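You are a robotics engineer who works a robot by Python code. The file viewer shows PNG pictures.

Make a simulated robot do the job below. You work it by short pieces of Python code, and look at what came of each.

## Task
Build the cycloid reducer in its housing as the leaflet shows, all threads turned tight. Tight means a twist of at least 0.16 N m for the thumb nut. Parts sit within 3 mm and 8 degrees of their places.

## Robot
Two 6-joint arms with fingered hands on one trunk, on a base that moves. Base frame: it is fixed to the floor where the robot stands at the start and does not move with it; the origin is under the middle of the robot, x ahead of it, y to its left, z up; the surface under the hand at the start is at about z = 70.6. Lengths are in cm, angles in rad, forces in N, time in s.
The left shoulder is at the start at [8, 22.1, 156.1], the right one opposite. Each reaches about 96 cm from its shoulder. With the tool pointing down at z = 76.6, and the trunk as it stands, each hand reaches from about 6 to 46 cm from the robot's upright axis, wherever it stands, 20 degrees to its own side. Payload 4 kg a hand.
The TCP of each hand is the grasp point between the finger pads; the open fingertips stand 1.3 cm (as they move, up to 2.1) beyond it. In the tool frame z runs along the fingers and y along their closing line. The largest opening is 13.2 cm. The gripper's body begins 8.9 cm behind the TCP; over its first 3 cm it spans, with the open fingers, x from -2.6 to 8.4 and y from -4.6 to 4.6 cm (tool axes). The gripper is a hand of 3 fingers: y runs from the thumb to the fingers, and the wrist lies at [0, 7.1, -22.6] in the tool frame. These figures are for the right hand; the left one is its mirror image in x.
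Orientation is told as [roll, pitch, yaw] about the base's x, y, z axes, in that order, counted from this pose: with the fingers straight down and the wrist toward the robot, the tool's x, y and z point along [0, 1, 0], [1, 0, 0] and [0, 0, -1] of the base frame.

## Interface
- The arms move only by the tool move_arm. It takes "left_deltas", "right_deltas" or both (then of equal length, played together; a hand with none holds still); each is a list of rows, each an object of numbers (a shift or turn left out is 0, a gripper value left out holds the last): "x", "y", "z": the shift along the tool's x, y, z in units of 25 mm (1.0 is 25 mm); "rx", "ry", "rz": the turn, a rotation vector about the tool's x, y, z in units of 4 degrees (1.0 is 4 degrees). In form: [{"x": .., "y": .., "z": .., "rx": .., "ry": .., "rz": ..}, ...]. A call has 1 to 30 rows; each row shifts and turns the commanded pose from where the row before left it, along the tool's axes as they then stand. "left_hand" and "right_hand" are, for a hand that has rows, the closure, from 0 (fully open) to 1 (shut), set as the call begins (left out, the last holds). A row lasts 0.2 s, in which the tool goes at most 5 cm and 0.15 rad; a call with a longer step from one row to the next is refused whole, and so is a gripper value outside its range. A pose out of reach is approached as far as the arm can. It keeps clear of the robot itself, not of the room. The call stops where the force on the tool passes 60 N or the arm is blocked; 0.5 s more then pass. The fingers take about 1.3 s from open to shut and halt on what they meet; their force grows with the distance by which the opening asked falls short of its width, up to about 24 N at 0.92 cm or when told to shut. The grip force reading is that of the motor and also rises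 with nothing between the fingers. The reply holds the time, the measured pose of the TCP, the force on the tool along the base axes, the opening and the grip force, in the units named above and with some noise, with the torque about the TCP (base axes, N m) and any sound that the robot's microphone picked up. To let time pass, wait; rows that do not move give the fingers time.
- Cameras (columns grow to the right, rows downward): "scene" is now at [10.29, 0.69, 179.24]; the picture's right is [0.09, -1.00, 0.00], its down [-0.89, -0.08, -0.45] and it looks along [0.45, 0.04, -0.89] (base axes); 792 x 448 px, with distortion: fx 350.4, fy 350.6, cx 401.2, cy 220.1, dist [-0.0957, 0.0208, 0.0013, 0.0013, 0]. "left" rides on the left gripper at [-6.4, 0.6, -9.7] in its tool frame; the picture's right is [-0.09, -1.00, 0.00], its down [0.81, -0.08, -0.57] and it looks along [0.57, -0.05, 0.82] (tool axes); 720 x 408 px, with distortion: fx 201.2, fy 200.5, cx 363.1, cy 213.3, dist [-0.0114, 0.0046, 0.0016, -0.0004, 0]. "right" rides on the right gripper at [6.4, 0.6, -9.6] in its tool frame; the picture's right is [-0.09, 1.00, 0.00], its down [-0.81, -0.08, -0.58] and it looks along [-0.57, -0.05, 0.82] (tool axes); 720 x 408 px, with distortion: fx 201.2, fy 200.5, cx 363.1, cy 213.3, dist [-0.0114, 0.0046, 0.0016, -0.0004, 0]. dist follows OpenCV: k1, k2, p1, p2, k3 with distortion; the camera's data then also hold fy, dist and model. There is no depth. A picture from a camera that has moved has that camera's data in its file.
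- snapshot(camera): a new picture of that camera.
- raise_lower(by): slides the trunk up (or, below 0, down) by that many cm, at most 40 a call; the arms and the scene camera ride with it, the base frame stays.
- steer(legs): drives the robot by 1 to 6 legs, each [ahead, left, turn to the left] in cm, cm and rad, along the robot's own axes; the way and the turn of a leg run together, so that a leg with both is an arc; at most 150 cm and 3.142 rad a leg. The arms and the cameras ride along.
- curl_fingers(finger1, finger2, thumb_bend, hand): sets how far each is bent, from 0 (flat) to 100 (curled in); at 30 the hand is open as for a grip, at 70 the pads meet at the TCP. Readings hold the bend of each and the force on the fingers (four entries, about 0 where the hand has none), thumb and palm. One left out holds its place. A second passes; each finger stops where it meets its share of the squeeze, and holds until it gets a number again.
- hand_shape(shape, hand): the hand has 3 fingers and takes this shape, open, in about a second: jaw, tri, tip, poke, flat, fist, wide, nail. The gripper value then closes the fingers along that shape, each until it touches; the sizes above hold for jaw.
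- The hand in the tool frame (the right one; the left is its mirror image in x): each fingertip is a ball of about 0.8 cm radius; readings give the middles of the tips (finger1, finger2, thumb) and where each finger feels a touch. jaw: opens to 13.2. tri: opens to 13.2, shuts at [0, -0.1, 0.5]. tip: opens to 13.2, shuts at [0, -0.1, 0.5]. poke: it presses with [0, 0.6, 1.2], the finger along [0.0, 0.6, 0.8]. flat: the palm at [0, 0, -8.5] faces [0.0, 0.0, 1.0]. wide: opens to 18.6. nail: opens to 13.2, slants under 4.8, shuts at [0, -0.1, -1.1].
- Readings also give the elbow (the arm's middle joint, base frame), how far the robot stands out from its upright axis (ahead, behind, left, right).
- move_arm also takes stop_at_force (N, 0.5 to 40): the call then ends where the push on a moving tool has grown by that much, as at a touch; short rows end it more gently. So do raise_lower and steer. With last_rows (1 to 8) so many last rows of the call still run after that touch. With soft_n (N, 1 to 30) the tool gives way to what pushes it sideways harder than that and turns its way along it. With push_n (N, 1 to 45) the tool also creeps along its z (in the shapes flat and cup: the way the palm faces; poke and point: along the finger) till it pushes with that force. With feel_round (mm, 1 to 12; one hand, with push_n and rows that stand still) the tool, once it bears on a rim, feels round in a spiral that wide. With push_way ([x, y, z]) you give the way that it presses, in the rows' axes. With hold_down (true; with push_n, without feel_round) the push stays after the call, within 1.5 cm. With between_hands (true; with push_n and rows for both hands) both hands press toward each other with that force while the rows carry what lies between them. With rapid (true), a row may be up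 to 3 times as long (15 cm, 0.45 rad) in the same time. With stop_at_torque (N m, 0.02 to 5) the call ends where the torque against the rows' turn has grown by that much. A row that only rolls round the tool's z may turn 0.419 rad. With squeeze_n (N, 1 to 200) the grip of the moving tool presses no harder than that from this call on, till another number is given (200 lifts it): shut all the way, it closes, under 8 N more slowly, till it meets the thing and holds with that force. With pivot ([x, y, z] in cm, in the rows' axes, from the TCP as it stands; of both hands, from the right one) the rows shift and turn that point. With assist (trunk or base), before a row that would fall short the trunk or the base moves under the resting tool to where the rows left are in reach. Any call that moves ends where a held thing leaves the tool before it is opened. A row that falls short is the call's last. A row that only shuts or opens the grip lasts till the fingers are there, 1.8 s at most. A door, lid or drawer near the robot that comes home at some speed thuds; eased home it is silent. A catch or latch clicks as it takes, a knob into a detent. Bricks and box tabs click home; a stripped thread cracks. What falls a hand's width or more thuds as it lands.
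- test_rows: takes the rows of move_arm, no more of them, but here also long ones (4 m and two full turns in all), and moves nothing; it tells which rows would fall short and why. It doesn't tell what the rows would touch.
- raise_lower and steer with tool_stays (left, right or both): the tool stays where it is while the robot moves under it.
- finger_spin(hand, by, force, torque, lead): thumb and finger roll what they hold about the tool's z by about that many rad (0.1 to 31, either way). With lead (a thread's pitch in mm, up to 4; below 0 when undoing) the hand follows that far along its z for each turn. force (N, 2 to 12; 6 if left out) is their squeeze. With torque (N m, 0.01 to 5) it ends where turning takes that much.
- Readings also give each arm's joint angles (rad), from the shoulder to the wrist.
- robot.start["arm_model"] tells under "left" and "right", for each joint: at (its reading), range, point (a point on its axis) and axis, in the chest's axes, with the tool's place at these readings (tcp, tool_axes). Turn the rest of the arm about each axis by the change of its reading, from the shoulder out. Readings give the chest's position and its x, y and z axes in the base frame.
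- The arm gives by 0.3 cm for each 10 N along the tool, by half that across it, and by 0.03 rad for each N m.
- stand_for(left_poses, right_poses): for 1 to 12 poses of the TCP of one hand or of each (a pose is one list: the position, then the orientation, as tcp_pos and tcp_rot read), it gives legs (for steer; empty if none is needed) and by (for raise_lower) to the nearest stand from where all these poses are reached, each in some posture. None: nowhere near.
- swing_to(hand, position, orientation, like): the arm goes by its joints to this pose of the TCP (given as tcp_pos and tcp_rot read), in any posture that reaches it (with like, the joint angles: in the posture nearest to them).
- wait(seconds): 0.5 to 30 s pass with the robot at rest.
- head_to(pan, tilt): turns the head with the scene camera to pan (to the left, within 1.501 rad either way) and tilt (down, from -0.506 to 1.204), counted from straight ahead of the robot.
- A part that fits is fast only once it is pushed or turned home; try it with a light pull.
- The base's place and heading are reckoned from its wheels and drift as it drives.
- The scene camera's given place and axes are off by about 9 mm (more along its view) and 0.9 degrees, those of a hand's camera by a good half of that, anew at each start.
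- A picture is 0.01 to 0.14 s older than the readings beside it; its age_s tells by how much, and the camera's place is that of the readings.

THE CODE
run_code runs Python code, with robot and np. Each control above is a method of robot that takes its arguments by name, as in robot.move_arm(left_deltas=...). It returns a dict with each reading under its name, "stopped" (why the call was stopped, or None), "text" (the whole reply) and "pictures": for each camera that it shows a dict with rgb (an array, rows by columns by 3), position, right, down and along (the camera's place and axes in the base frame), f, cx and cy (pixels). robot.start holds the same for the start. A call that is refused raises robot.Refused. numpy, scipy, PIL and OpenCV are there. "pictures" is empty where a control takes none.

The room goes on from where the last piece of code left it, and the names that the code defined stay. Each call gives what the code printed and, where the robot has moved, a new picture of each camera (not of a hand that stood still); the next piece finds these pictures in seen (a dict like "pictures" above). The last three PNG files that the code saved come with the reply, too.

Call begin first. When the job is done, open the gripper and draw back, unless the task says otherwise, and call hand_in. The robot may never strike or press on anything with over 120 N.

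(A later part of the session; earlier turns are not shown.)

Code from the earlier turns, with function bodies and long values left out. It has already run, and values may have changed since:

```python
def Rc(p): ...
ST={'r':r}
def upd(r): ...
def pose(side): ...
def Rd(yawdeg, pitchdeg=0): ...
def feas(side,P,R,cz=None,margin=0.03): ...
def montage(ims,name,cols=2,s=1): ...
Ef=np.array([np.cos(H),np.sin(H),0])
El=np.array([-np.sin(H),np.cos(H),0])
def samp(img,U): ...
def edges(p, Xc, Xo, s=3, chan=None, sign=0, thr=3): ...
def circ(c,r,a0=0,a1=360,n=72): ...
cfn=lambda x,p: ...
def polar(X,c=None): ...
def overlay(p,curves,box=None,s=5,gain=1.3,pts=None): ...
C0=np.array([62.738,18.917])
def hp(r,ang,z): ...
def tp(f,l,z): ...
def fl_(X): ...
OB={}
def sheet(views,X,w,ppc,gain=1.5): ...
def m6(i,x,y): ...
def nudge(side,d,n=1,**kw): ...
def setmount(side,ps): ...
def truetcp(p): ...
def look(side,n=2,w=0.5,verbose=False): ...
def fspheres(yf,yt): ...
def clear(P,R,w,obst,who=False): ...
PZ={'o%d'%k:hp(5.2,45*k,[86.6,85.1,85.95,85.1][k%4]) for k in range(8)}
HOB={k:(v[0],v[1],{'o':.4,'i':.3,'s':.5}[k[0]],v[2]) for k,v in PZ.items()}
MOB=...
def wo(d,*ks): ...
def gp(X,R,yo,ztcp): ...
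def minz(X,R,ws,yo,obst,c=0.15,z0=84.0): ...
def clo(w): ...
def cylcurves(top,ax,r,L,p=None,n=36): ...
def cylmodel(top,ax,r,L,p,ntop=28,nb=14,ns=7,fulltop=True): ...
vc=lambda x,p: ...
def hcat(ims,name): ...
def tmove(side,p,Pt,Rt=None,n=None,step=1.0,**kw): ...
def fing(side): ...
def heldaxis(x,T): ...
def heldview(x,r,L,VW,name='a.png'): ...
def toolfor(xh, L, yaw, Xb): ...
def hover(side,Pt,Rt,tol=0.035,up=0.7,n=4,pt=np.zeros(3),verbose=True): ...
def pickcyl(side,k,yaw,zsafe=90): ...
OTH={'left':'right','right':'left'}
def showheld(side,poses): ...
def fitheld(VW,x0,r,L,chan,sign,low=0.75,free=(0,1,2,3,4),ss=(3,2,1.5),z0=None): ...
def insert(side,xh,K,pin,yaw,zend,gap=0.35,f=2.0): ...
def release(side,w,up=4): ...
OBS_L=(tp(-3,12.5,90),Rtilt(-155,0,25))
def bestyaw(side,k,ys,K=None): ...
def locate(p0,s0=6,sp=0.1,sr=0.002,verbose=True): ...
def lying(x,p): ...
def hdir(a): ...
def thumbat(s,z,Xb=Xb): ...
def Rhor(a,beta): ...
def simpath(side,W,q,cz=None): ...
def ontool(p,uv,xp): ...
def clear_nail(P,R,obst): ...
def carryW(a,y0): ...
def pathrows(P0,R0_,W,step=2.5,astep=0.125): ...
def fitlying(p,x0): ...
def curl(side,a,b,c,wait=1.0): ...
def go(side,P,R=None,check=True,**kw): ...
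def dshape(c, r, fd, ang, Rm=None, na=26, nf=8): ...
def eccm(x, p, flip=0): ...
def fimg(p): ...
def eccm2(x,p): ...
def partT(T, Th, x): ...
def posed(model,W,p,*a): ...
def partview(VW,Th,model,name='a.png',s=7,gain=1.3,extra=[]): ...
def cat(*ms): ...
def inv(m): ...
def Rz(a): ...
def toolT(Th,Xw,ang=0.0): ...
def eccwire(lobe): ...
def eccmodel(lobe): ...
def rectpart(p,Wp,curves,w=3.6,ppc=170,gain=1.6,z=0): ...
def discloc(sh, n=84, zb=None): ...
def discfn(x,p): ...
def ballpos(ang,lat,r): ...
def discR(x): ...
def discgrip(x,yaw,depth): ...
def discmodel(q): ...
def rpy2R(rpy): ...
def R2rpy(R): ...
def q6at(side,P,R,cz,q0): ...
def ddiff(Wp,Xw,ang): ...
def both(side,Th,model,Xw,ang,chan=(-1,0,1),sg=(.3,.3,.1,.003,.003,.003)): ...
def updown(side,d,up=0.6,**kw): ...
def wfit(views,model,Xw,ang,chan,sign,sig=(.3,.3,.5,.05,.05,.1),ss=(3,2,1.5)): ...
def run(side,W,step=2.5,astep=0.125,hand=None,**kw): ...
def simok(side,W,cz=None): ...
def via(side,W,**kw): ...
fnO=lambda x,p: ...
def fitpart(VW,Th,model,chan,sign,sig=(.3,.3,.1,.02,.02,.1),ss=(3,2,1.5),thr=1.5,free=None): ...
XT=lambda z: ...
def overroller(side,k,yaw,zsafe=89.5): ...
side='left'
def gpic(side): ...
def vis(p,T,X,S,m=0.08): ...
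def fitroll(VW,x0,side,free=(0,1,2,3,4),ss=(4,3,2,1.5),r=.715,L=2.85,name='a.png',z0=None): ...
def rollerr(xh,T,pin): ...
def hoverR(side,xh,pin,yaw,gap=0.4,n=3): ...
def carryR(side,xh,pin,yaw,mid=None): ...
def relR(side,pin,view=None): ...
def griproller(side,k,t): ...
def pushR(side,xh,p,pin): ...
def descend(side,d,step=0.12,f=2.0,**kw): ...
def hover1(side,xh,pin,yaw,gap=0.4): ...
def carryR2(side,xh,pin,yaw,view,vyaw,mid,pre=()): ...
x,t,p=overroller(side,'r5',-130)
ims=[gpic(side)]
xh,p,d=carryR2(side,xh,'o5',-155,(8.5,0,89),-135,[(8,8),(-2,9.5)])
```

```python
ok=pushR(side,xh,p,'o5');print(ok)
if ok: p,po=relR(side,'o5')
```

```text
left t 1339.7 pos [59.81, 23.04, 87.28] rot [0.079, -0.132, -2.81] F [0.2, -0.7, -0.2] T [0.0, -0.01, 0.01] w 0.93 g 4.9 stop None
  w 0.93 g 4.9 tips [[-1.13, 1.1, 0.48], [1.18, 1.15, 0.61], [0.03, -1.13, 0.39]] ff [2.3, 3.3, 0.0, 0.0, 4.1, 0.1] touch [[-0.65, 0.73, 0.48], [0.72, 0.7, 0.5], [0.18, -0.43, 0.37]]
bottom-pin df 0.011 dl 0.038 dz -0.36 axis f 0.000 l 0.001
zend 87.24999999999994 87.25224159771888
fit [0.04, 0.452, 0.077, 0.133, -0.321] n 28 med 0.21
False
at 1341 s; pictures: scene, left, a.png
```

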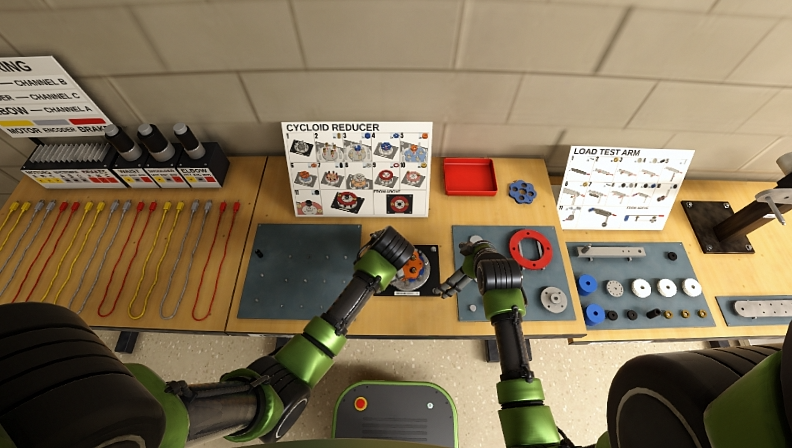

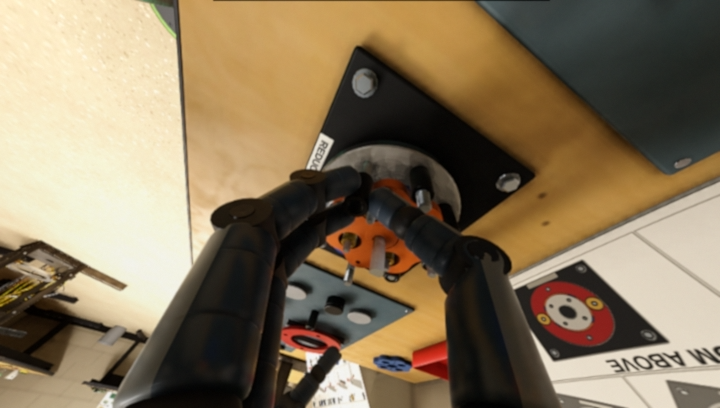

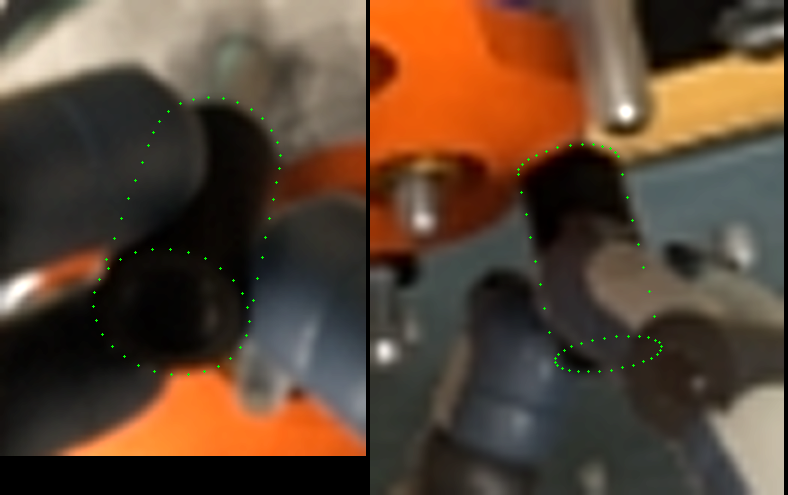

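```python
p=look(side);P,R=p['true']
for z in (87.2,87,86.8,86.6,86.4): print(z,[clear(np.r_[P[:2],z],R,w,wo(HOB,'o5'),True) for w in (.7,1.3,1.8)])
r=descend(side,0.7,step=.1,f=2.5);fing(side)
p=look(side,3);po=look(OTH[side],4);d,ax=rollerr(xh,p['true'],'o5');heldview(xh,.715,2.88,[(p,p['true']),(po,p['true'])],'a.png')
```

```text
87.2 [(0.71, 'o4'), (0.47, 'o4'), (0.28, 'o4')]
87 [(0.51, 'discO'), (0.33, 'o4'), (0.13, 'o4')]
86.8 [(0.31, 'discO'), (0.21, 'o4'), (-0.01, 'o4')]
86.6 [(0.11, 'discO'), (0.07, 'discO'), (-0.11, 'o4')]
86.4 [(-0.09, 'discO'), (-0.13, 'discO'), (-0.19, 'o4')]
left t 1343.1 pos [59.88, 23.05, 86.72] rot [0.079, -0.132, -2.81] F [0.0, 0.4, 0.6] T [0.0, -0.02, -0.01] w 0.93 g 4.4 stop None
  w 0.93 g 4.4 tips [[-1.13, 1.1, 0.48], [1.18, 1.15, 0.61], [0.03, -1.13, 0.39]] ff [2.1, 3.4, 0.0, 0.0, 4.5, 0.1] touch [[-0.68, 0.69, 0.51], [0.68, 0.68, 0.54], [0.14, -0.4, 0.51]]
bottom-pin df -0.033 dl 0.007 dz -0.95 axis f 0.000 l 0.001
at 1344 s; pictures: scene, left, a.png
```

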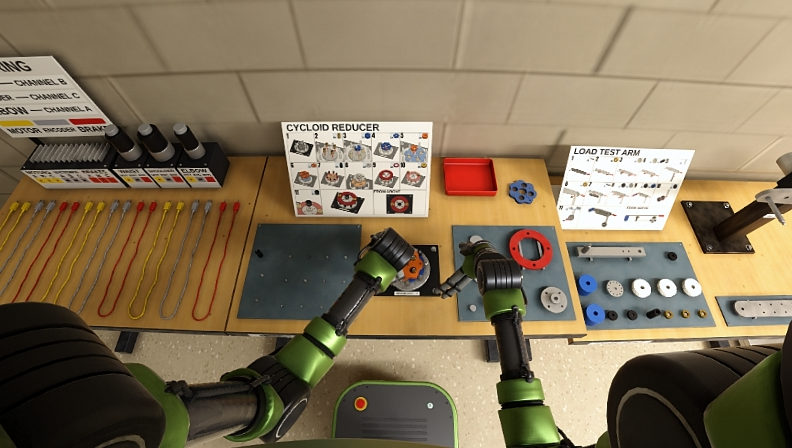

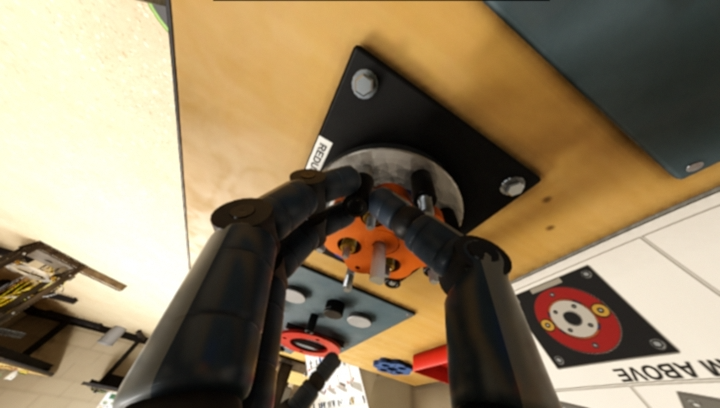

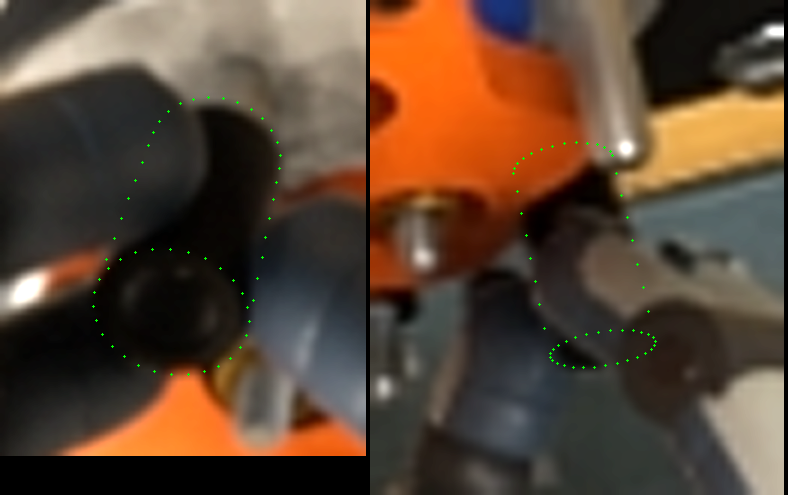

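```python
def relR(side,pin,c=(66,66,66)):
    curl(side,*c,0.5)
    nudge(side,[0,0,3.2],n=5,stop_at_force=3);assert not ST['r']['stopped']
    P,R=pose(side);s=1 if side=='left' else -1
    yaw=-150 if side=='left' else 150
    X=PZ[pin];Pv=np.r_[X[:2]*.5+C0*.5+(Rd(yaw)[:2,0]*2.5*(-s)),91.3]
    go(side,Pv,Rd(yaw));upd(robot.hand_shape(shape='tip',hand=side))
    p=look(side,4);po=look(OTH[side],4);top=np.r_[X[:2],85.08]
    ims=[overlay(q,[circ(top,.715,n=16)[0],circ(top-[0,0,2.88],.715,n=16)[0]],s=7,gain=1.5) for q in (p,po)];hcat(ims,'b.png')
    HOB['rol'+pin]=(*X[:2],.73,85.1)
    return p,po
p,po=relR(side,'o5',(66,66,66.7))
```

```text
[66.0, 66.0, 66.0]  w 1.77 g 0.1 tips [[-1.22, 1.36, 0.63], [1.24, 1.53, 0.65], [-0.01, -1.6, 0.42]] ff [0.0, 0.0, 0.0, 0.1, 0.0, 0.1] touch None
at 1350 s; pictures: scene, left, b.png
```

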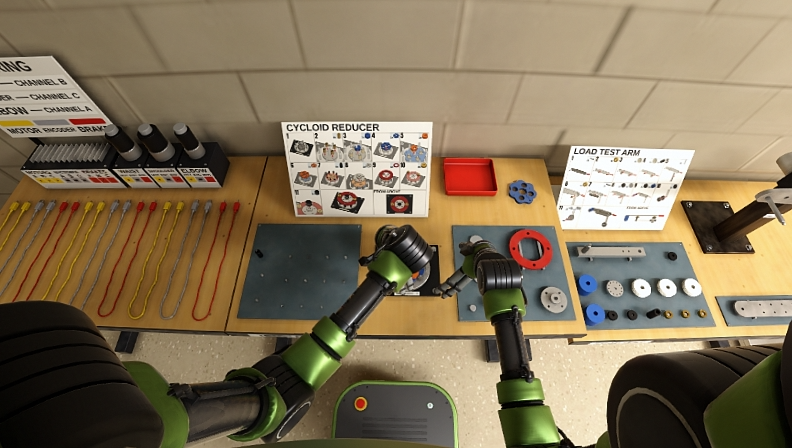

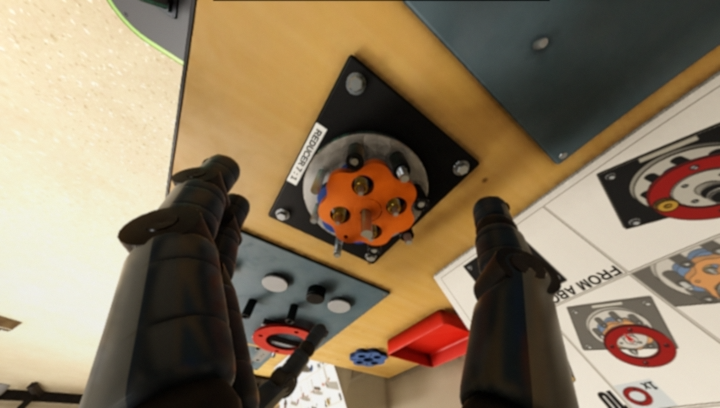

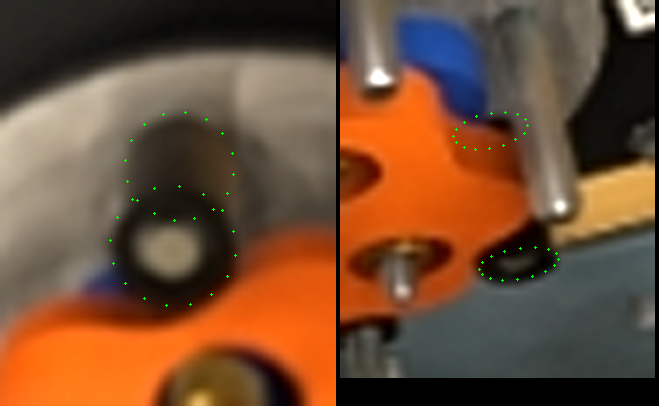

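```python
def griproller(side,k,t):
    curl(side,66,66,66,0.5);curl(side,68,68,68.3,0.5);curl(side,69,69,69.4,0.5)
    ims=[gpic(side)]
    nudge(side,[0,0,0.4],n=2);upd(robot.wait(seconds=2));fing(side);ims.append(gpic(side))
    nudge(side,[0,0,1.0],n=1);nudge(side,[0,0,-1.0],n=1);upd(robot.wait(seconds=2));fing(side);ims.append(gpic(side))
    ff=ST['r'][side+'_finger forces'];montage(ims,'c.png',3,3)
    assert min(ff[0],ff[1])>1.8 and ff[4]>3.3 and abs(ff[0]-ff[1])<2 and ST['r'][side+'_gripper_width']>0.6,'grip'
    MOB.pop(k,None);return np.array([0,.52,0,.1,t[2]])
x,t,p=overroller(side,'r6',-130)
xh=griproller(side,'r6',t)
xh,p,d=carryR2(side,xh,'o6',-135,(8.5,0,89),-135,[(8,8),(-2,9.5),(-7.5,5)])
```

```text
clear (5.52, 'peg0')
loc n 17 table 3 med 0.20 dpos [-0.088 -0.042 -0.016] drot [-0.2  1.  -0.9] sd 0.055
fit [70.077, 62.046, 83.68, 0.715, 2.8] n 48 med 0.17
in tool [ 0.054  0.397 -0.094] 5
[66.0, 66.0, 66.0]  w 1.78 g 0.1 tips [[-1.14, 1.54, 0.58], [1.24, 1.42, 0.54], [-0.04, -1.57, 0.45]] ff [0.1, 0.1, 0.0, 0.1, 0.0, 0.0] touch None
[68.0, 68.0, 67.0]  w 1.1 g 2.0 tips [[-1.24, 1.12, 0.55], [1.27, 1.05, 0.54], [-0.04, -1.38, 0.33]] ff [0.9, 1.4, 0.0, 0.1, 2.3, 0.1] touch [[-0.63, 0.72, 0.5], [0.76, 0.56, 0.54], [0.05, -0.44, 0.49]]
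[68.0, 68.0, 70.0]  w 0.9 g 6.2 tips [[-1.27, 1.03, 0.59], [1.24, 1.15, 0.59], [-0.02, -1.01, 0.57]] ff [2.6, 3.7, 0.0, 0.0, 5.9, 0.1] touch [[-0.66, 0.73, 0.59], [0.57, 0.68, 0.57], [-0.04, -0.32, 0.5]]
  w 0.9 g 5.6 tips [[-1.27, 1.03, 0.59], [1.24, 1.15, 0.59], [-0.02, -1.01, 0.57]] ff [2.6, 3.6, 0.0, 0.1, 5.5, 0.1] touch [[-0.63, 0.7, 0.59], [0.68, 0.66, 0.61], [-0.01, -0.43, 0.46]]
  w 0.9 g 6.2 tips [[-1.27, 1.03, 0.59], [1.24, 1.15, 0.59], [-0.02, -1.01, 0.57]] ff [2.5, 3.6, 0.0, 0.1, 5.4, 0.0] touch [[-0.61, 0.71, 0.61], [0.66, 0.65, 0.59], [-0.05, -0.37, 0.49]]
  w 1.0 g 4.6 tips [[-1.21, 1.03, 0.5], [1.21, 1.02, 0.47], [-0.02, -1.19, 0.45]] ff [2.3, 3.6, 0.0, 0.0, 3.2, 0.0] touch [[-0.59, 0.71, 0.5], [0.74, 0.71, 0.53], [-0.01, -0.37, 0.4]]
fit [-0.014, 0.429, 0.036, 0.037, -0.194] n 50 med 0.20
bottom-pin df -0.004 dl -0.025 dz 0.48 axis f -0.001 l -0.001
  w 1.0 g 3.9 tips [[-1.21, 1.03, 0.5], [1.21, 1.02, 0.47], [-0.02, -1.19, 0.45]] ff [2.5, 3.6, 0.0, 0.1, 3.3, 0.1] touch [[-0.62, 0.68, 0.5], [0.61, 0.71, 0.5], [-0.05, -0.42, 0.49]]
at 1389 s; pictures: scene, left, c.png, b.png, a.png
```

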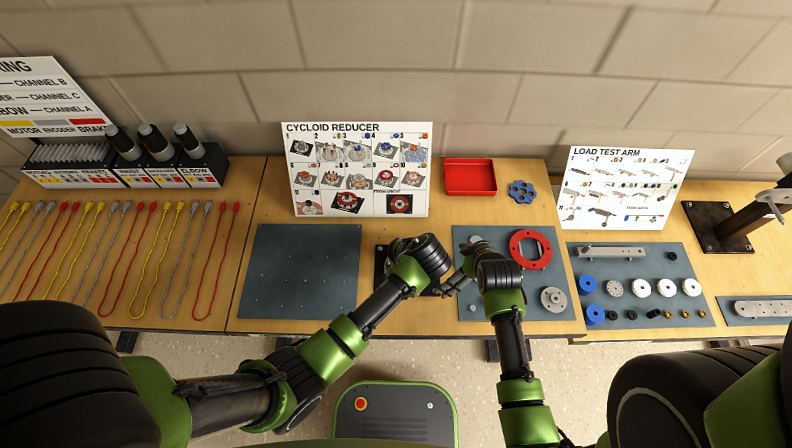

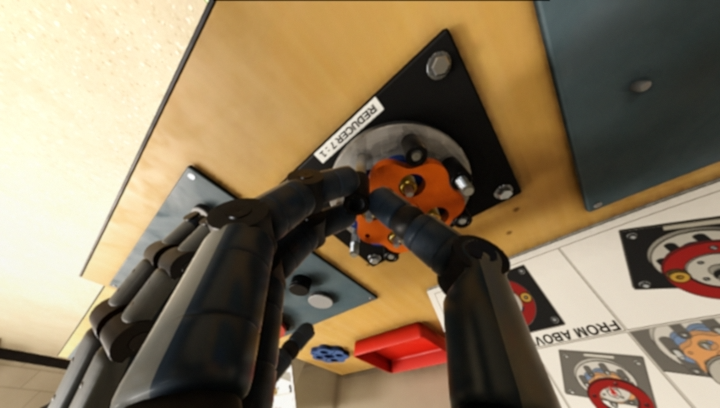

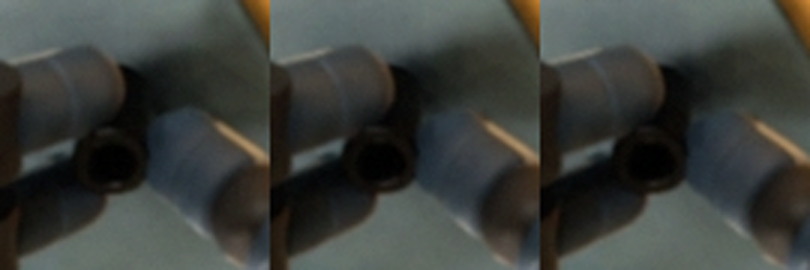

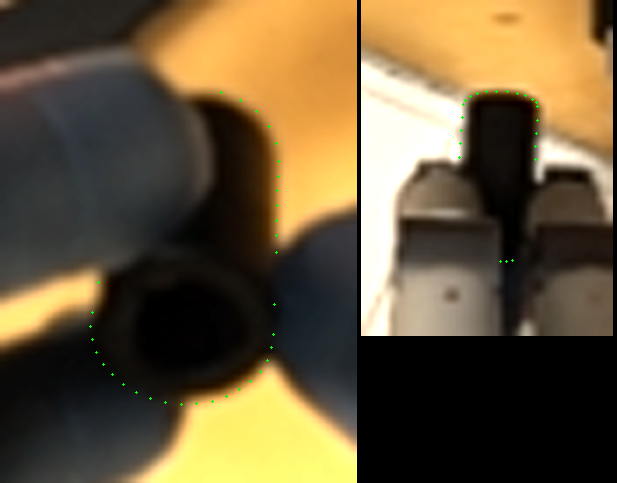

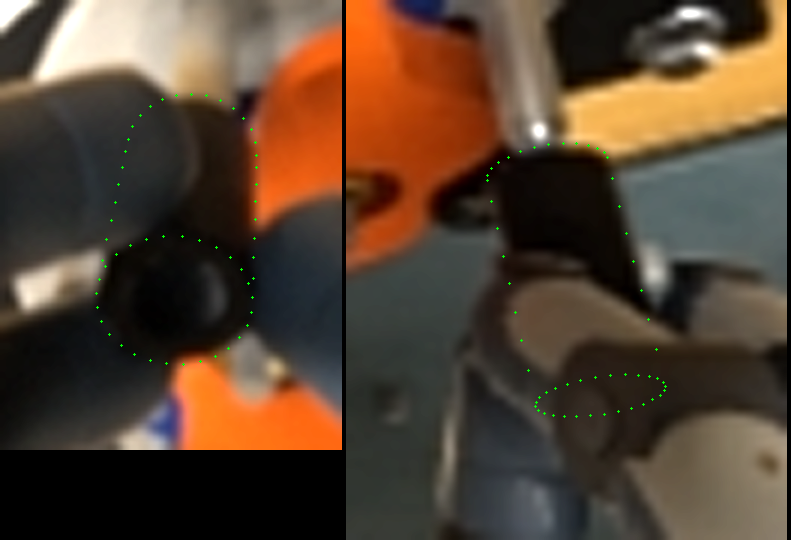

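```python
updown(side,0.04*Ef,up=.5)
p=look(side)
ok=pushR(side,xh,p,'o6');print(ok)
if ok: p,po=relR(side,'o6')
```

```text
left t 1396.3 pos [57.78, 19.61, 86.65] rot [0.037, -0.038, -2.456] F [0.4, 1.0, 0.9] T [0.0, -0.01, -0.01] w 0.88 g 6.0 stop None
  w 0.88 g 6.0 tips [[-1.21, 1.05, 0.6], [1.2, 1.1, 0.71], [0.11, -1.07, 0.49]] ff [3.3, 3.0, 0.1, 0.0, 4.9, 0.0] touch [[-0.57, 0.69, 0.56], [0.71, 0.66, 0.64], [0.11, -0.41, 0.48]]
bottom-pin df -0.023 dl -0.077 dz -1.86 axis f -0.000 l -0.000
zend 86.64999999999998 86.76403081377842
fit [-0.014, 0.429, 0.036, 0.037, -0.16] n 28 med 0.63
True
[66.0, 66.0, 66.0]  w 1.77 g 0.0 tips [[-1.17, 1.43, 0.61], [1.26, 1.43, 0.61], [-0.02, -1.61, 0.44]] ff [0.0, 0.1, 0.0, 0.0, 0.0, 0.0] touch None
at 1404 s; pictures: scene, left, a.png, b.png
```

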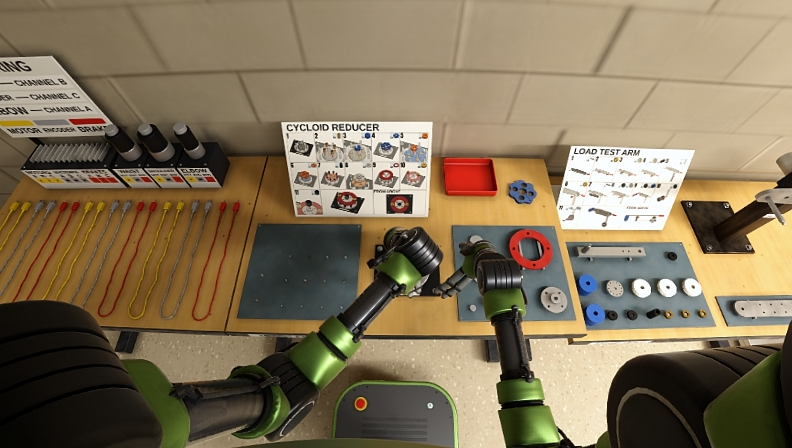

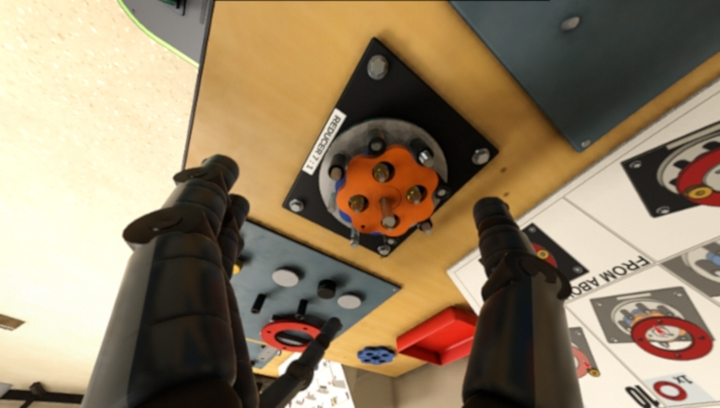

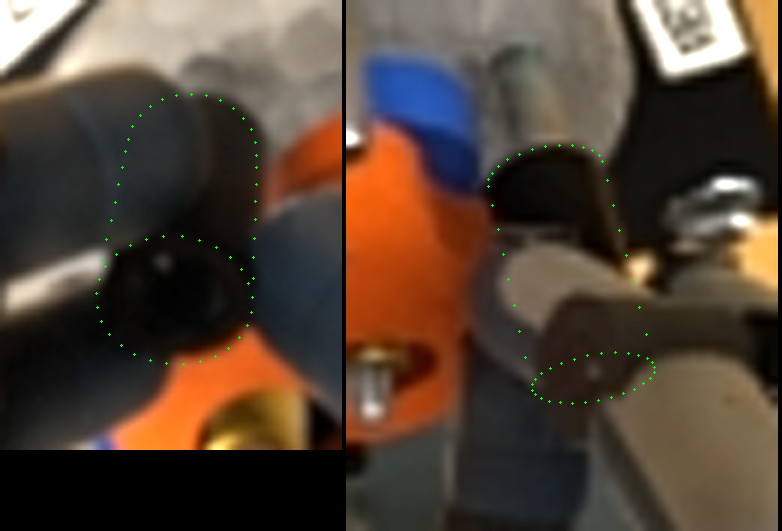

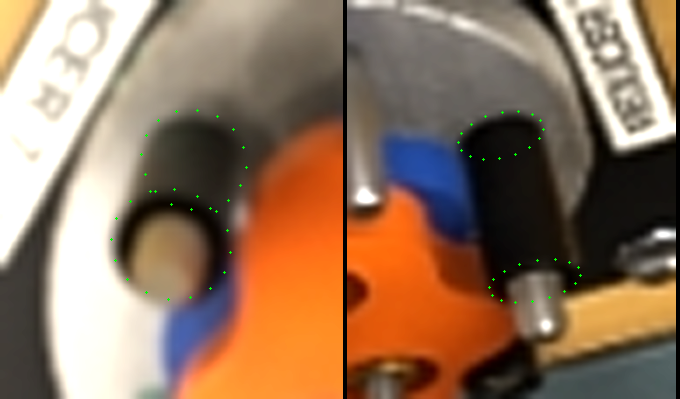

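```python
via('left',[(tp(-2,10,92),Rd(-160))],hand=0,squeeze_n=200);go('left',*OBS_L)
side='right'
for k in ('rolR1','rolR2'):
    print(k,[(y,clear(gp(OB[k],Rd(y),.45,83.55),Rd(y),2.4,wo(MOB,k),True),len(feas('right',np.r_[OB[k][:2],83.6],Rd(y)))) for y in range(90,185,15)])
print(MOB)
```

```text
rolR1 [(90, (1.49, 'ring'), 1), (105, (1.33, 'ring'), 1), (120, (1.4, 'ring'), 1), (135, (1.68, 'ring'), 1), (150, (2.15, 'ring'), 1), (165, (2.3, 'rolR2'), 1), (180, (1.97, 'rolR2'), 1)]
rolR2 [(90, (3.66, 'rail0'), 1), (105, (3.16, 'rail0'), 1), (120, (2.86, 'rail0'), 1), (135, (2.8, 'ring'), 1), (150, (2.81, 'ring'), 1), (165, (2.52, 'nut2'), 0), (180, (2.19, 'nut2'), 1)]
{'rolR1': (np.float64(63.34983049034689), np.float64(-7.459860849435193), np.float64(0.730392358941609), np.float64(83.74072585472426)), 'rolR2': (np.float64(56.53247172290535), np.float64(-9.424086666540342), np.float64(0.7309201462780118), np.float64(83.72263732561137)), 'nut1': (np.float64(50.95882018455931), np.float64(-2.2880477335866063), 1.3, np.float64(82.29638722179963)), 'nut2': (np.float64(49.89765523108689), np.float64(-12.049580595177567), 1.3, np.float64(82.44431915796463)), 'knob': (np.float64(65.02228430695509), np.float64(-1.0058823823002192), 1.4, np.float64(82.4837767979791)), 'hub': (np.float64(50.012996999595636), np.float64(-21.028080592436602), 3.72, 82.25), 'ring': (np.float64(65.73307166098716), np.float64(-18.31270836922988), 6.4, np.float64(82.52071951998579)), 'peg0': (np.float64(68.9465413773108), np.float64(52.865282750697745), 0.3, 81.55), 'peg1': (np.float64(68.55756421486447), np.float64(47.44878086428964), 0.3, 81.55), 'peg2': (np.float64(68.12954972913434), np.float64(42.0002304553103), 0.3, 81.55), 'peg3': (np.float64(67.69804084304793), np.float64(36.51613712340345),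 0.3, 81.55), 'peg4': (np.float64(61.57867313024541), np.float64(53.48199485566764), 0.3, 81.55), 'peg5': (np.float64(60.25559234977123), np.float64(37.10429510615842), 0.3, 81.55), 'peg6': (np.float64(54.17526196025251), np.float64(54.10220136099383), 0.3, 81.55), 'peg7': (np.float64(53.71170455159487), np.float64(48.65714535237079), 0.3, 81.55), 'peg8': (np.float64(52.81663825685081), np.float64(37.727996011840894), 0.3, 81.55), 'rail0': (np.float64(60.12264863168578), np.float64(-14.839072597686133), 0.5, 81.8), 'rail1': (np.float64(59.53558937182871), np.float64(-20.81028364950938), 0.5, 81.8), 'hub2': (np.float64(50.012996999595636), np.float64(-21.028080592436602), 1.4, 83.4)}
at 1407 s; pictures: scene, left
```

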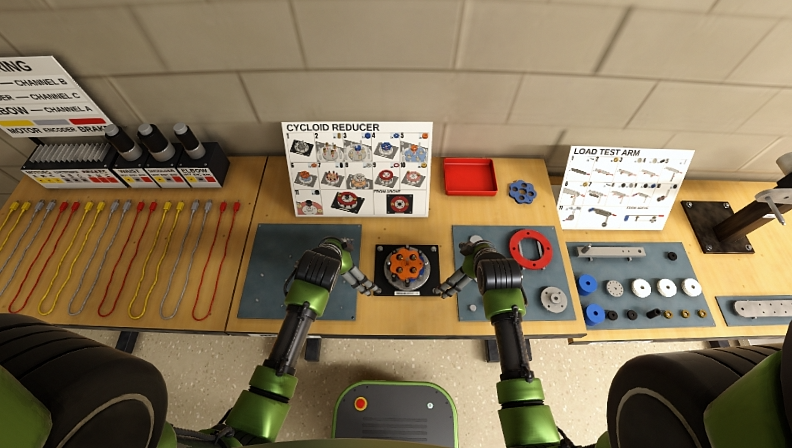

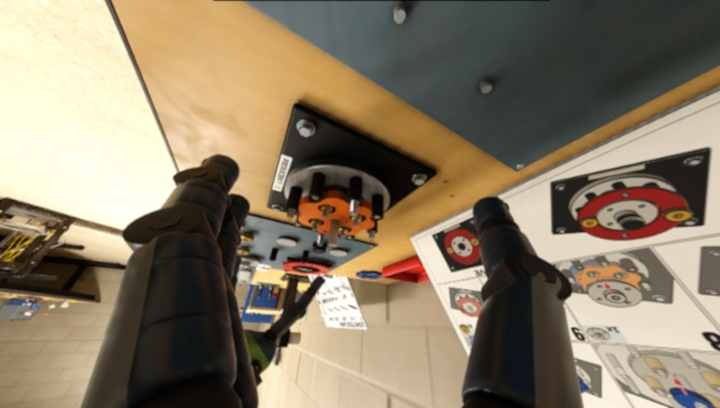

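```python
via(side,[(tp(0,-18,91),Rd(140))],hand=clo(2.4))
x,t,p=overroller(side,'rolR1',140)
xh=griproller(side,'rolR1',t)
xh,p,d=carryR2(side,xh,'o0',145,(8.5,0,89),135,[(8,-5)])
```

```text
clear (1.82, 'ring')
loc n 23 table 11 med 0.41 dpos [-0.007  0.131  0.084] drot [ 0.7  2.4 -1.2] sd 0.059
fit [63.434, -7.426, 83.68, 0.715, 2.8] n 52 med 0.37
in tool [ 0.045  0.44  -0.129] 18
[66.0, 66.0, 66.0]  w 1.77 g 0.0 tips [[1.21, 1.45, 0.51], [-1.31, 1.52, 0.49], [-0.05, -1.57, 0.44]] ff [0.1, 0.0, 0.1, 0.1, 0.0, 0.1] touch None
[67.0, 68.0, 68.0]  w 1.17 g 1.4 tips [[1.17, 1.2, 0.64], [-1.17, 1.16, 0.54], [-0.02, -1.13, 0.46]] ff [0.7, 0.7, 0.0, 0.0, 1.5, 0.0] touch [[0.64, 0.67, 0.61], [-0.59, 0.67, 0.5], [0.07, -0.35, 0.39]]
[69.0, 67.0, 69.0]  w 0.84 g 6.4 tips [[1.16, 0.97, 0.58], [-1.23, 1.18, 0.76], [-0.03, -0.97, 0.42]] ff [3.4, 3.2, 0.0, 0.1, 5.6, 0.0] touch [[0.56, 0.68, 0.59], [-0.76, 0.73, 0.72], [-0.01, -0.35, 0.47]]
  w 0.84 g 6.0 tips [[1.16, 0.97, 0.58], [-1.23, 1.18, 0.76], [-0.03, -0.97, 0.42]] ff [3.5, 2.8, 0.0, 0.1, 5.6, 0.0] touch [[0.66, 0.69, 0.63], [-0.76, 0.77, 0.56], [-0.02, -0.24, 0.44]]
  w 0.84 g 5.9 tips [[1.16, 0.97, 0.58], [-1.23, 1.18, 0.76], [-0.03, -0.97, 0.42]] ff [3.4, 2.9, 0.0, 0.0, 5.5, 0.0] touch [[0.54, 0.75, 0.53], [-0.7, 0.81, 0.62], [0.07, -0.32, 0.49]]
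  w 0.82 g 6.2 tips [[1.16, 0.97, 0.58], [-1.23, 1.18, 0.76], [-0.03, -0.97, 0.42]] ff [3.5, 3.1, 0.1, 0.0, 5.4, 0.1] touch [[0.57, 0.69, 0.64], [-0.68, 0.81, 0.57], [-0.08, -0.33, 0.47]]
fit [-0.028, 0.527, -0.089, 0.118, -0.099] n 56 med 0.09
bottom-pin df -0.030 dl 0.079 dz 0.43 axis f -0.001 l 0.001
  w 0.82 g 6.1 tips [[1.16, 0.97, 0.58], [-1.23, 1.18, 0.76], [-0.03, -0.97, 0.42]] ff [3.5, 3.2, 0.0, 0.0, 5.2, 0.0] touch [[0.62, 0.64, 0.59], [-0.71, 0.8, 0.65], [-0.06, -0.3, 0.45]]
at 1441 s; pictures: scene, right, c.png, b.png, a.png
```

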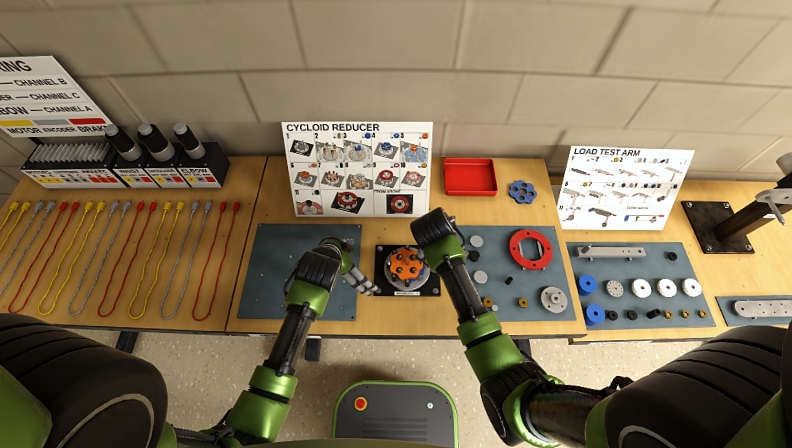

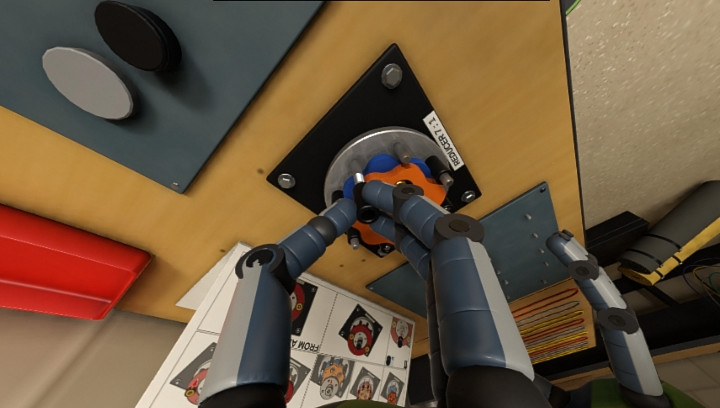

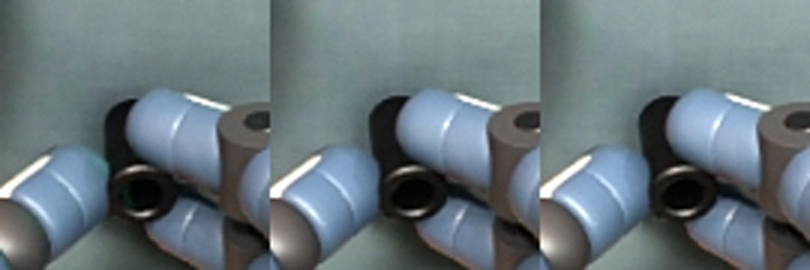

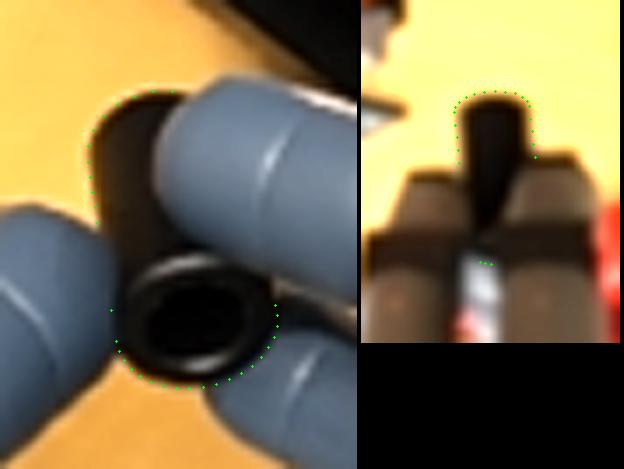

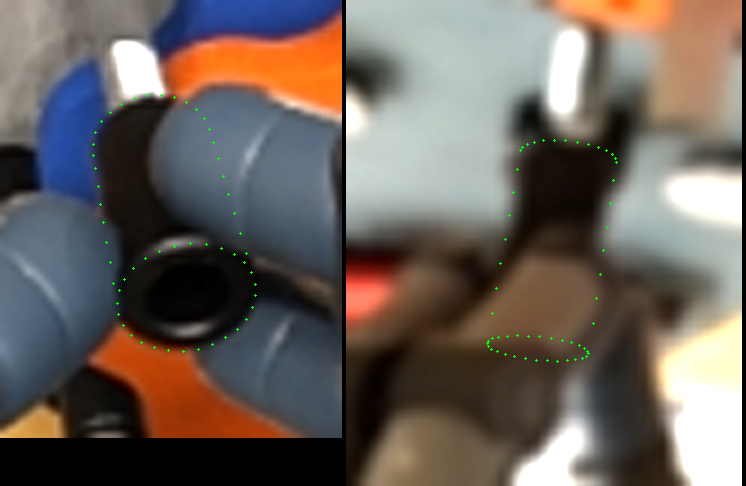

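```python
updown(side,-0.06*El+0.02*Ef,up=.5)
p=look(side);rollerr(xh,p['true'],'o0')
ok=pushR(side,xh,p,'o0');print(ok)
if ok: p,po=relR(side,'o0')
```

```text
bottom-pin df 0.018 dl -0.015 dz 0.37 axis f -0.001 l 0.001
right t 1449.5 pos [62.61, 13.39, 86.46] rot [-0.087, -0.115, 2.435] F [0.0, 0.2, 0.2] T [0.0, 0.03, -0.03] w 0.89 g 5.2 stop None
  w 0.89 g 5.2 tips [[1.23, 0.89, 0.46], [-1.23, 1.03, 0.55], [-0.03, -1.27, 0.38]] ff [2.3, 4.7, 0.0, 0.0, 4.4, 0.0] touch [[0.61, 0.65, 0.48], [-0.68, 0.77, 0.46], [-0.14, -0.44, 0.52]]
bottom-pin df -0.065 dl 0.069 dz -2.85 axis f -0.001 l 0.002
zend 86.39999999999999 86.46831008663996
fit [-0.028, 0.527, -0.089, 0.118, -0.238] n 33 med 0.48
True
[66.0, 66.0, 66.0]  w 1.86 g 0.1 tips [[1.16, 1.57, 0.5], [-1.15, 1.45, 0.4], [0.04, -1.57, 0.4]] ff [0.1, 0.0, 0.0, 0.0, 0.0, 0.1] touch None
at 1457 s; pictures: scene, right, a.png, b.png
```

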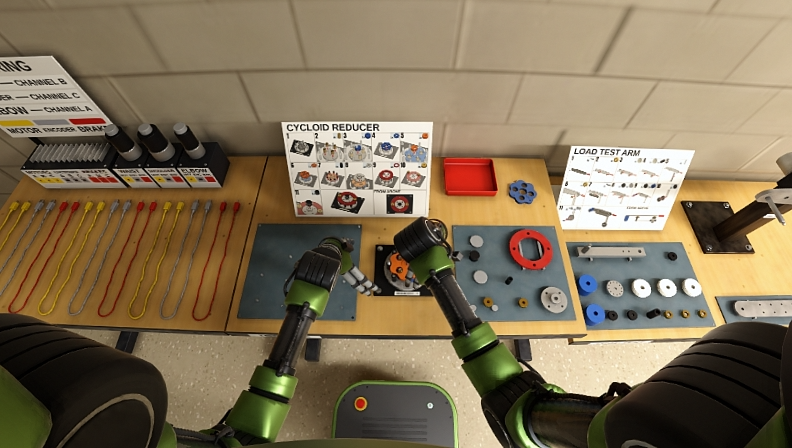

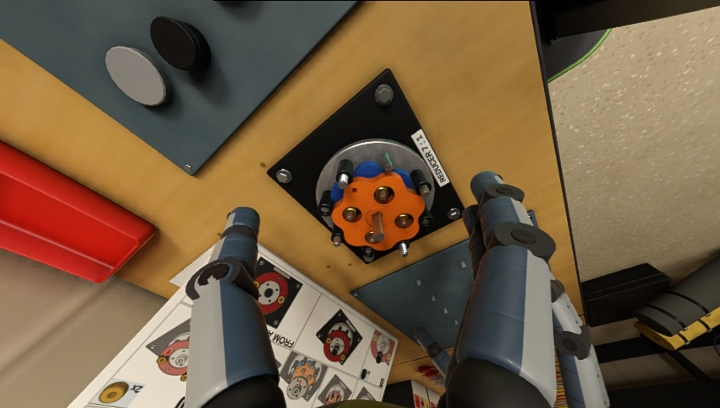

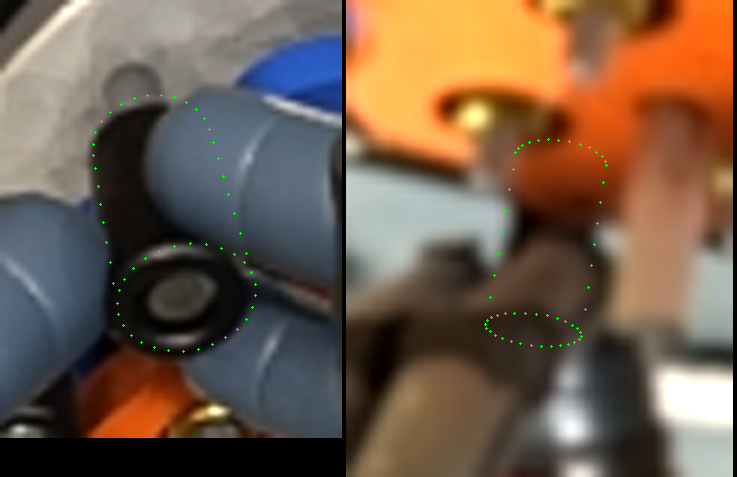

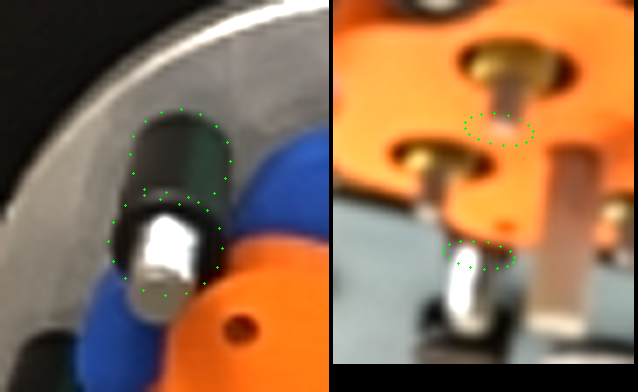

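```python
via(side,[(tp(-2,-18,91),Rd(135))],hand=clo(2.4))
x,t,p=overroller(side,'rolR2',130)
xh=griproller(side,'rolR2',t)
xh,p,d=carryR2(side,xh,'o7',172,(8.5,0,89),135,[(8,-8),(-2,-9.5)],pre=[(8,-10)])
```

```text
clear (2.8, 'rail0')
loc n 22 table 15 med 0.34 dpos [0.084 0.237 0.04 ] drot [0.5 1.2 0.1] sd 0.063
fit [56.565, -9.368, 83.68, 0.715, 2.8] n 56 med 0.31
in tool [ 0.159  0.425 -0.165] 18
in tool [-0.095  0.467 -0.115] 15
in tool [ 0.052  0.37  -0.172] 17
[66.0, 66.0, 66.0]  w 1.86 g 0.1 tips [[1.24, 1.47, 0.55], [-1.19, 1.57, 0.59], [0.08, -1.59, 0.38]] ff [0.0, 0.0, 0.1, 0.0, 0.0, 0.0] touch None
[68.0, 68.0, 68.0]  w 1.16 g 1.7 tips [[1.22, 1.2, 0.52], [-1.28, 1.12, 0.53], [-0.03, -1.17, 0.37]] ff [1.0, 1.0, 0.0, 0.0, 2.1, 0.0] touch [[0.65, 0.7, 0.52], [-0.65, 0.83, 0.53], [-0.04, -0.36, 0.37]]
[67.0, 68.0, 70.0]  w 0.99 g 4.7 tips [[1.17, 1.1, 0.63], [-1.16, 0.99, 0.6], [-0.03, -1.16, 0.51]] ff [2.3, 2.4, 0.0, 0.0, 4.9, 0.1] touch [[0.56, 0.7, 0.67], [-0.65, 0.69, 0.64], [0.05, -0.36, 0.45]]
  w 1.0 g 4.2 tips [[1.17, 1.1, 0.63], [-1.16, 0.99, 0.6], [-0.03, -1.16, 0.51]] ff [2.1, 2.3, 0.0, 0.1, 4.4, 0.0] touch [[0.62, 0.69, 0.75], [-0.59, 0.72, 0.61], [0.17, -0.46, 0.62]]
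  w 1.0 g 5.1 tips [[1.17, 1.1, 0.63], [-1.16, 0.99, 0.6], [-0.03, -1.16, 0.51]] ff [2.1, 2.3, 0.0, 0.0, 4.2, 0.0] touch [[0.66, 0.7, 0.71], [-0.58, 0.72, 0.65], [0.06, -0.43, 0.6]]
  w 1.0 g 4.2 tips [[1.17, 1.1, 0.63], [-1.16, 0.99, 0.6], [-0.03, -1.16, 0.51]] ff [2.3, 2.5, 0.1, 0.1, 4.3, 0.0] touch [[0.6, 0.75, 0.73], [-0.58, 0.74, 0.6], [0.13, -0.43, 0.68]]
fit [0.097, 0.445, 0.006, 0.055, -0.124] n 58 med 0.10
bottom-pin df -0.063 dl 0.028 dz 0.40 axis f -0.005 l -0.005
  w 0.99 g 5.0 tips [[1.17, 1.1, 0.63], [-1.16, 0.99, 0.6], [-0.03, -1.16, 0.51]] ff [2.6, 2.7, 0.0, 0.0, 4.2, 0.1] touch [[0.7, 0.75, 0.72], [-0.62, 0.6, 0.59], [0.1, -0.48, 0.71]]
at 1499 s; pictures: scene, right, c.png, b.png, a.png
```

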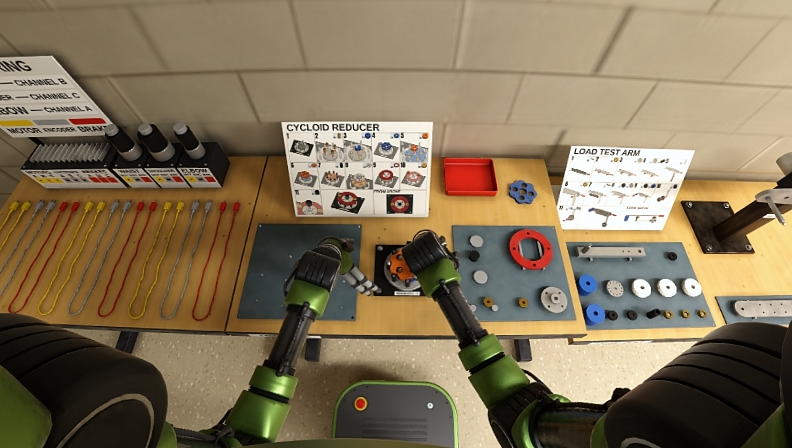

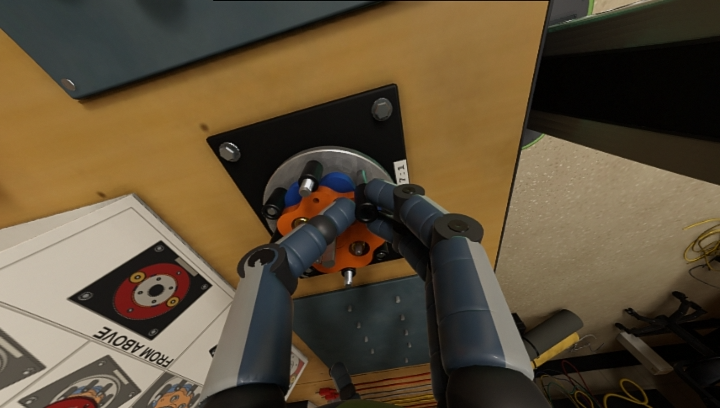

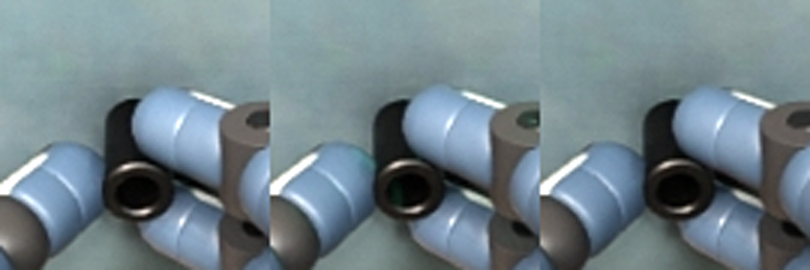

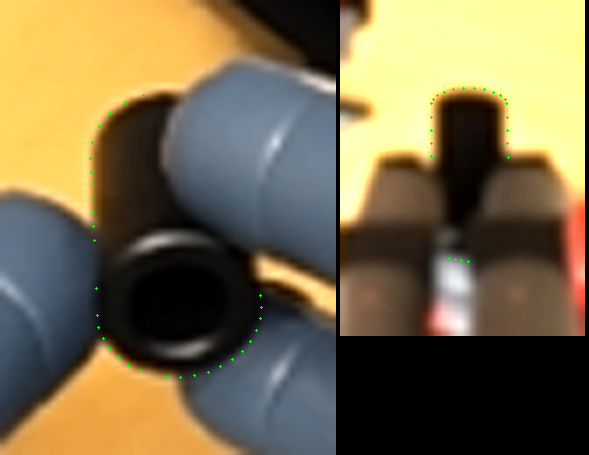

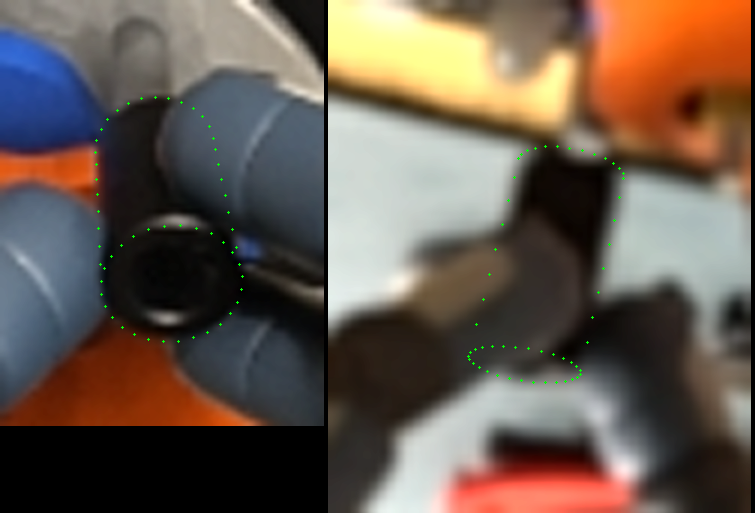

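```python
updown(side,-0.025*El+0.055*Ef,up=.5)
p=look(side);rollerr(xh,p['true'],'o7')
ok=pushR(side,xh,p,'o7');print(ok)
if ok: p,po=relR(side,'o7')
```

```text
bottom-pin df 0.010 dl 0.019 dz 0.41 axis f -0.006 l -0.005
right t 1504.4 pos [59.32, 15.45, 86.67] rot [0.001, -0.051, 2.908] F [-0.3, 0.7, -0.5] T [-0.01, -0.01, 0.01] w 0.99 g 4.7 stop None
  w 0.99 g 4.7 tips [[1.17, 1.1, 0.63], [-1.16, 0.99, 0.6], [-0.03, -1.16, 0.51]] ff [2.6, 2.9, 0.0, 0.0, 4.2, 0.1] touch [[0.66, 0.69, 0.72], [-0.64, 0.71, 0.61], [0.06, -0.35, 0.63]]
bottom-pin df 0.017 dl -0.004 dz -1.12 axis f -0.004 l -0.005
zend 86.69999999999997 86.70901931981253
fit [0.097, 0.445, 0.006, 0.055, -0.137] n 30 med 0.16
True
[66.0, 66.0, 66.0]  w 1.74 g 0.0 tips [[1.21, 1.4, 0.47], [-1.17, 1.43, 0.5], [-0.02, -1.64, 0.34]] ff [0.0, 0.0, 0.0, 0.0, 0.1, 0.1] touch None
at 1512 s; pictures: scene, right, a.png, b.png
```

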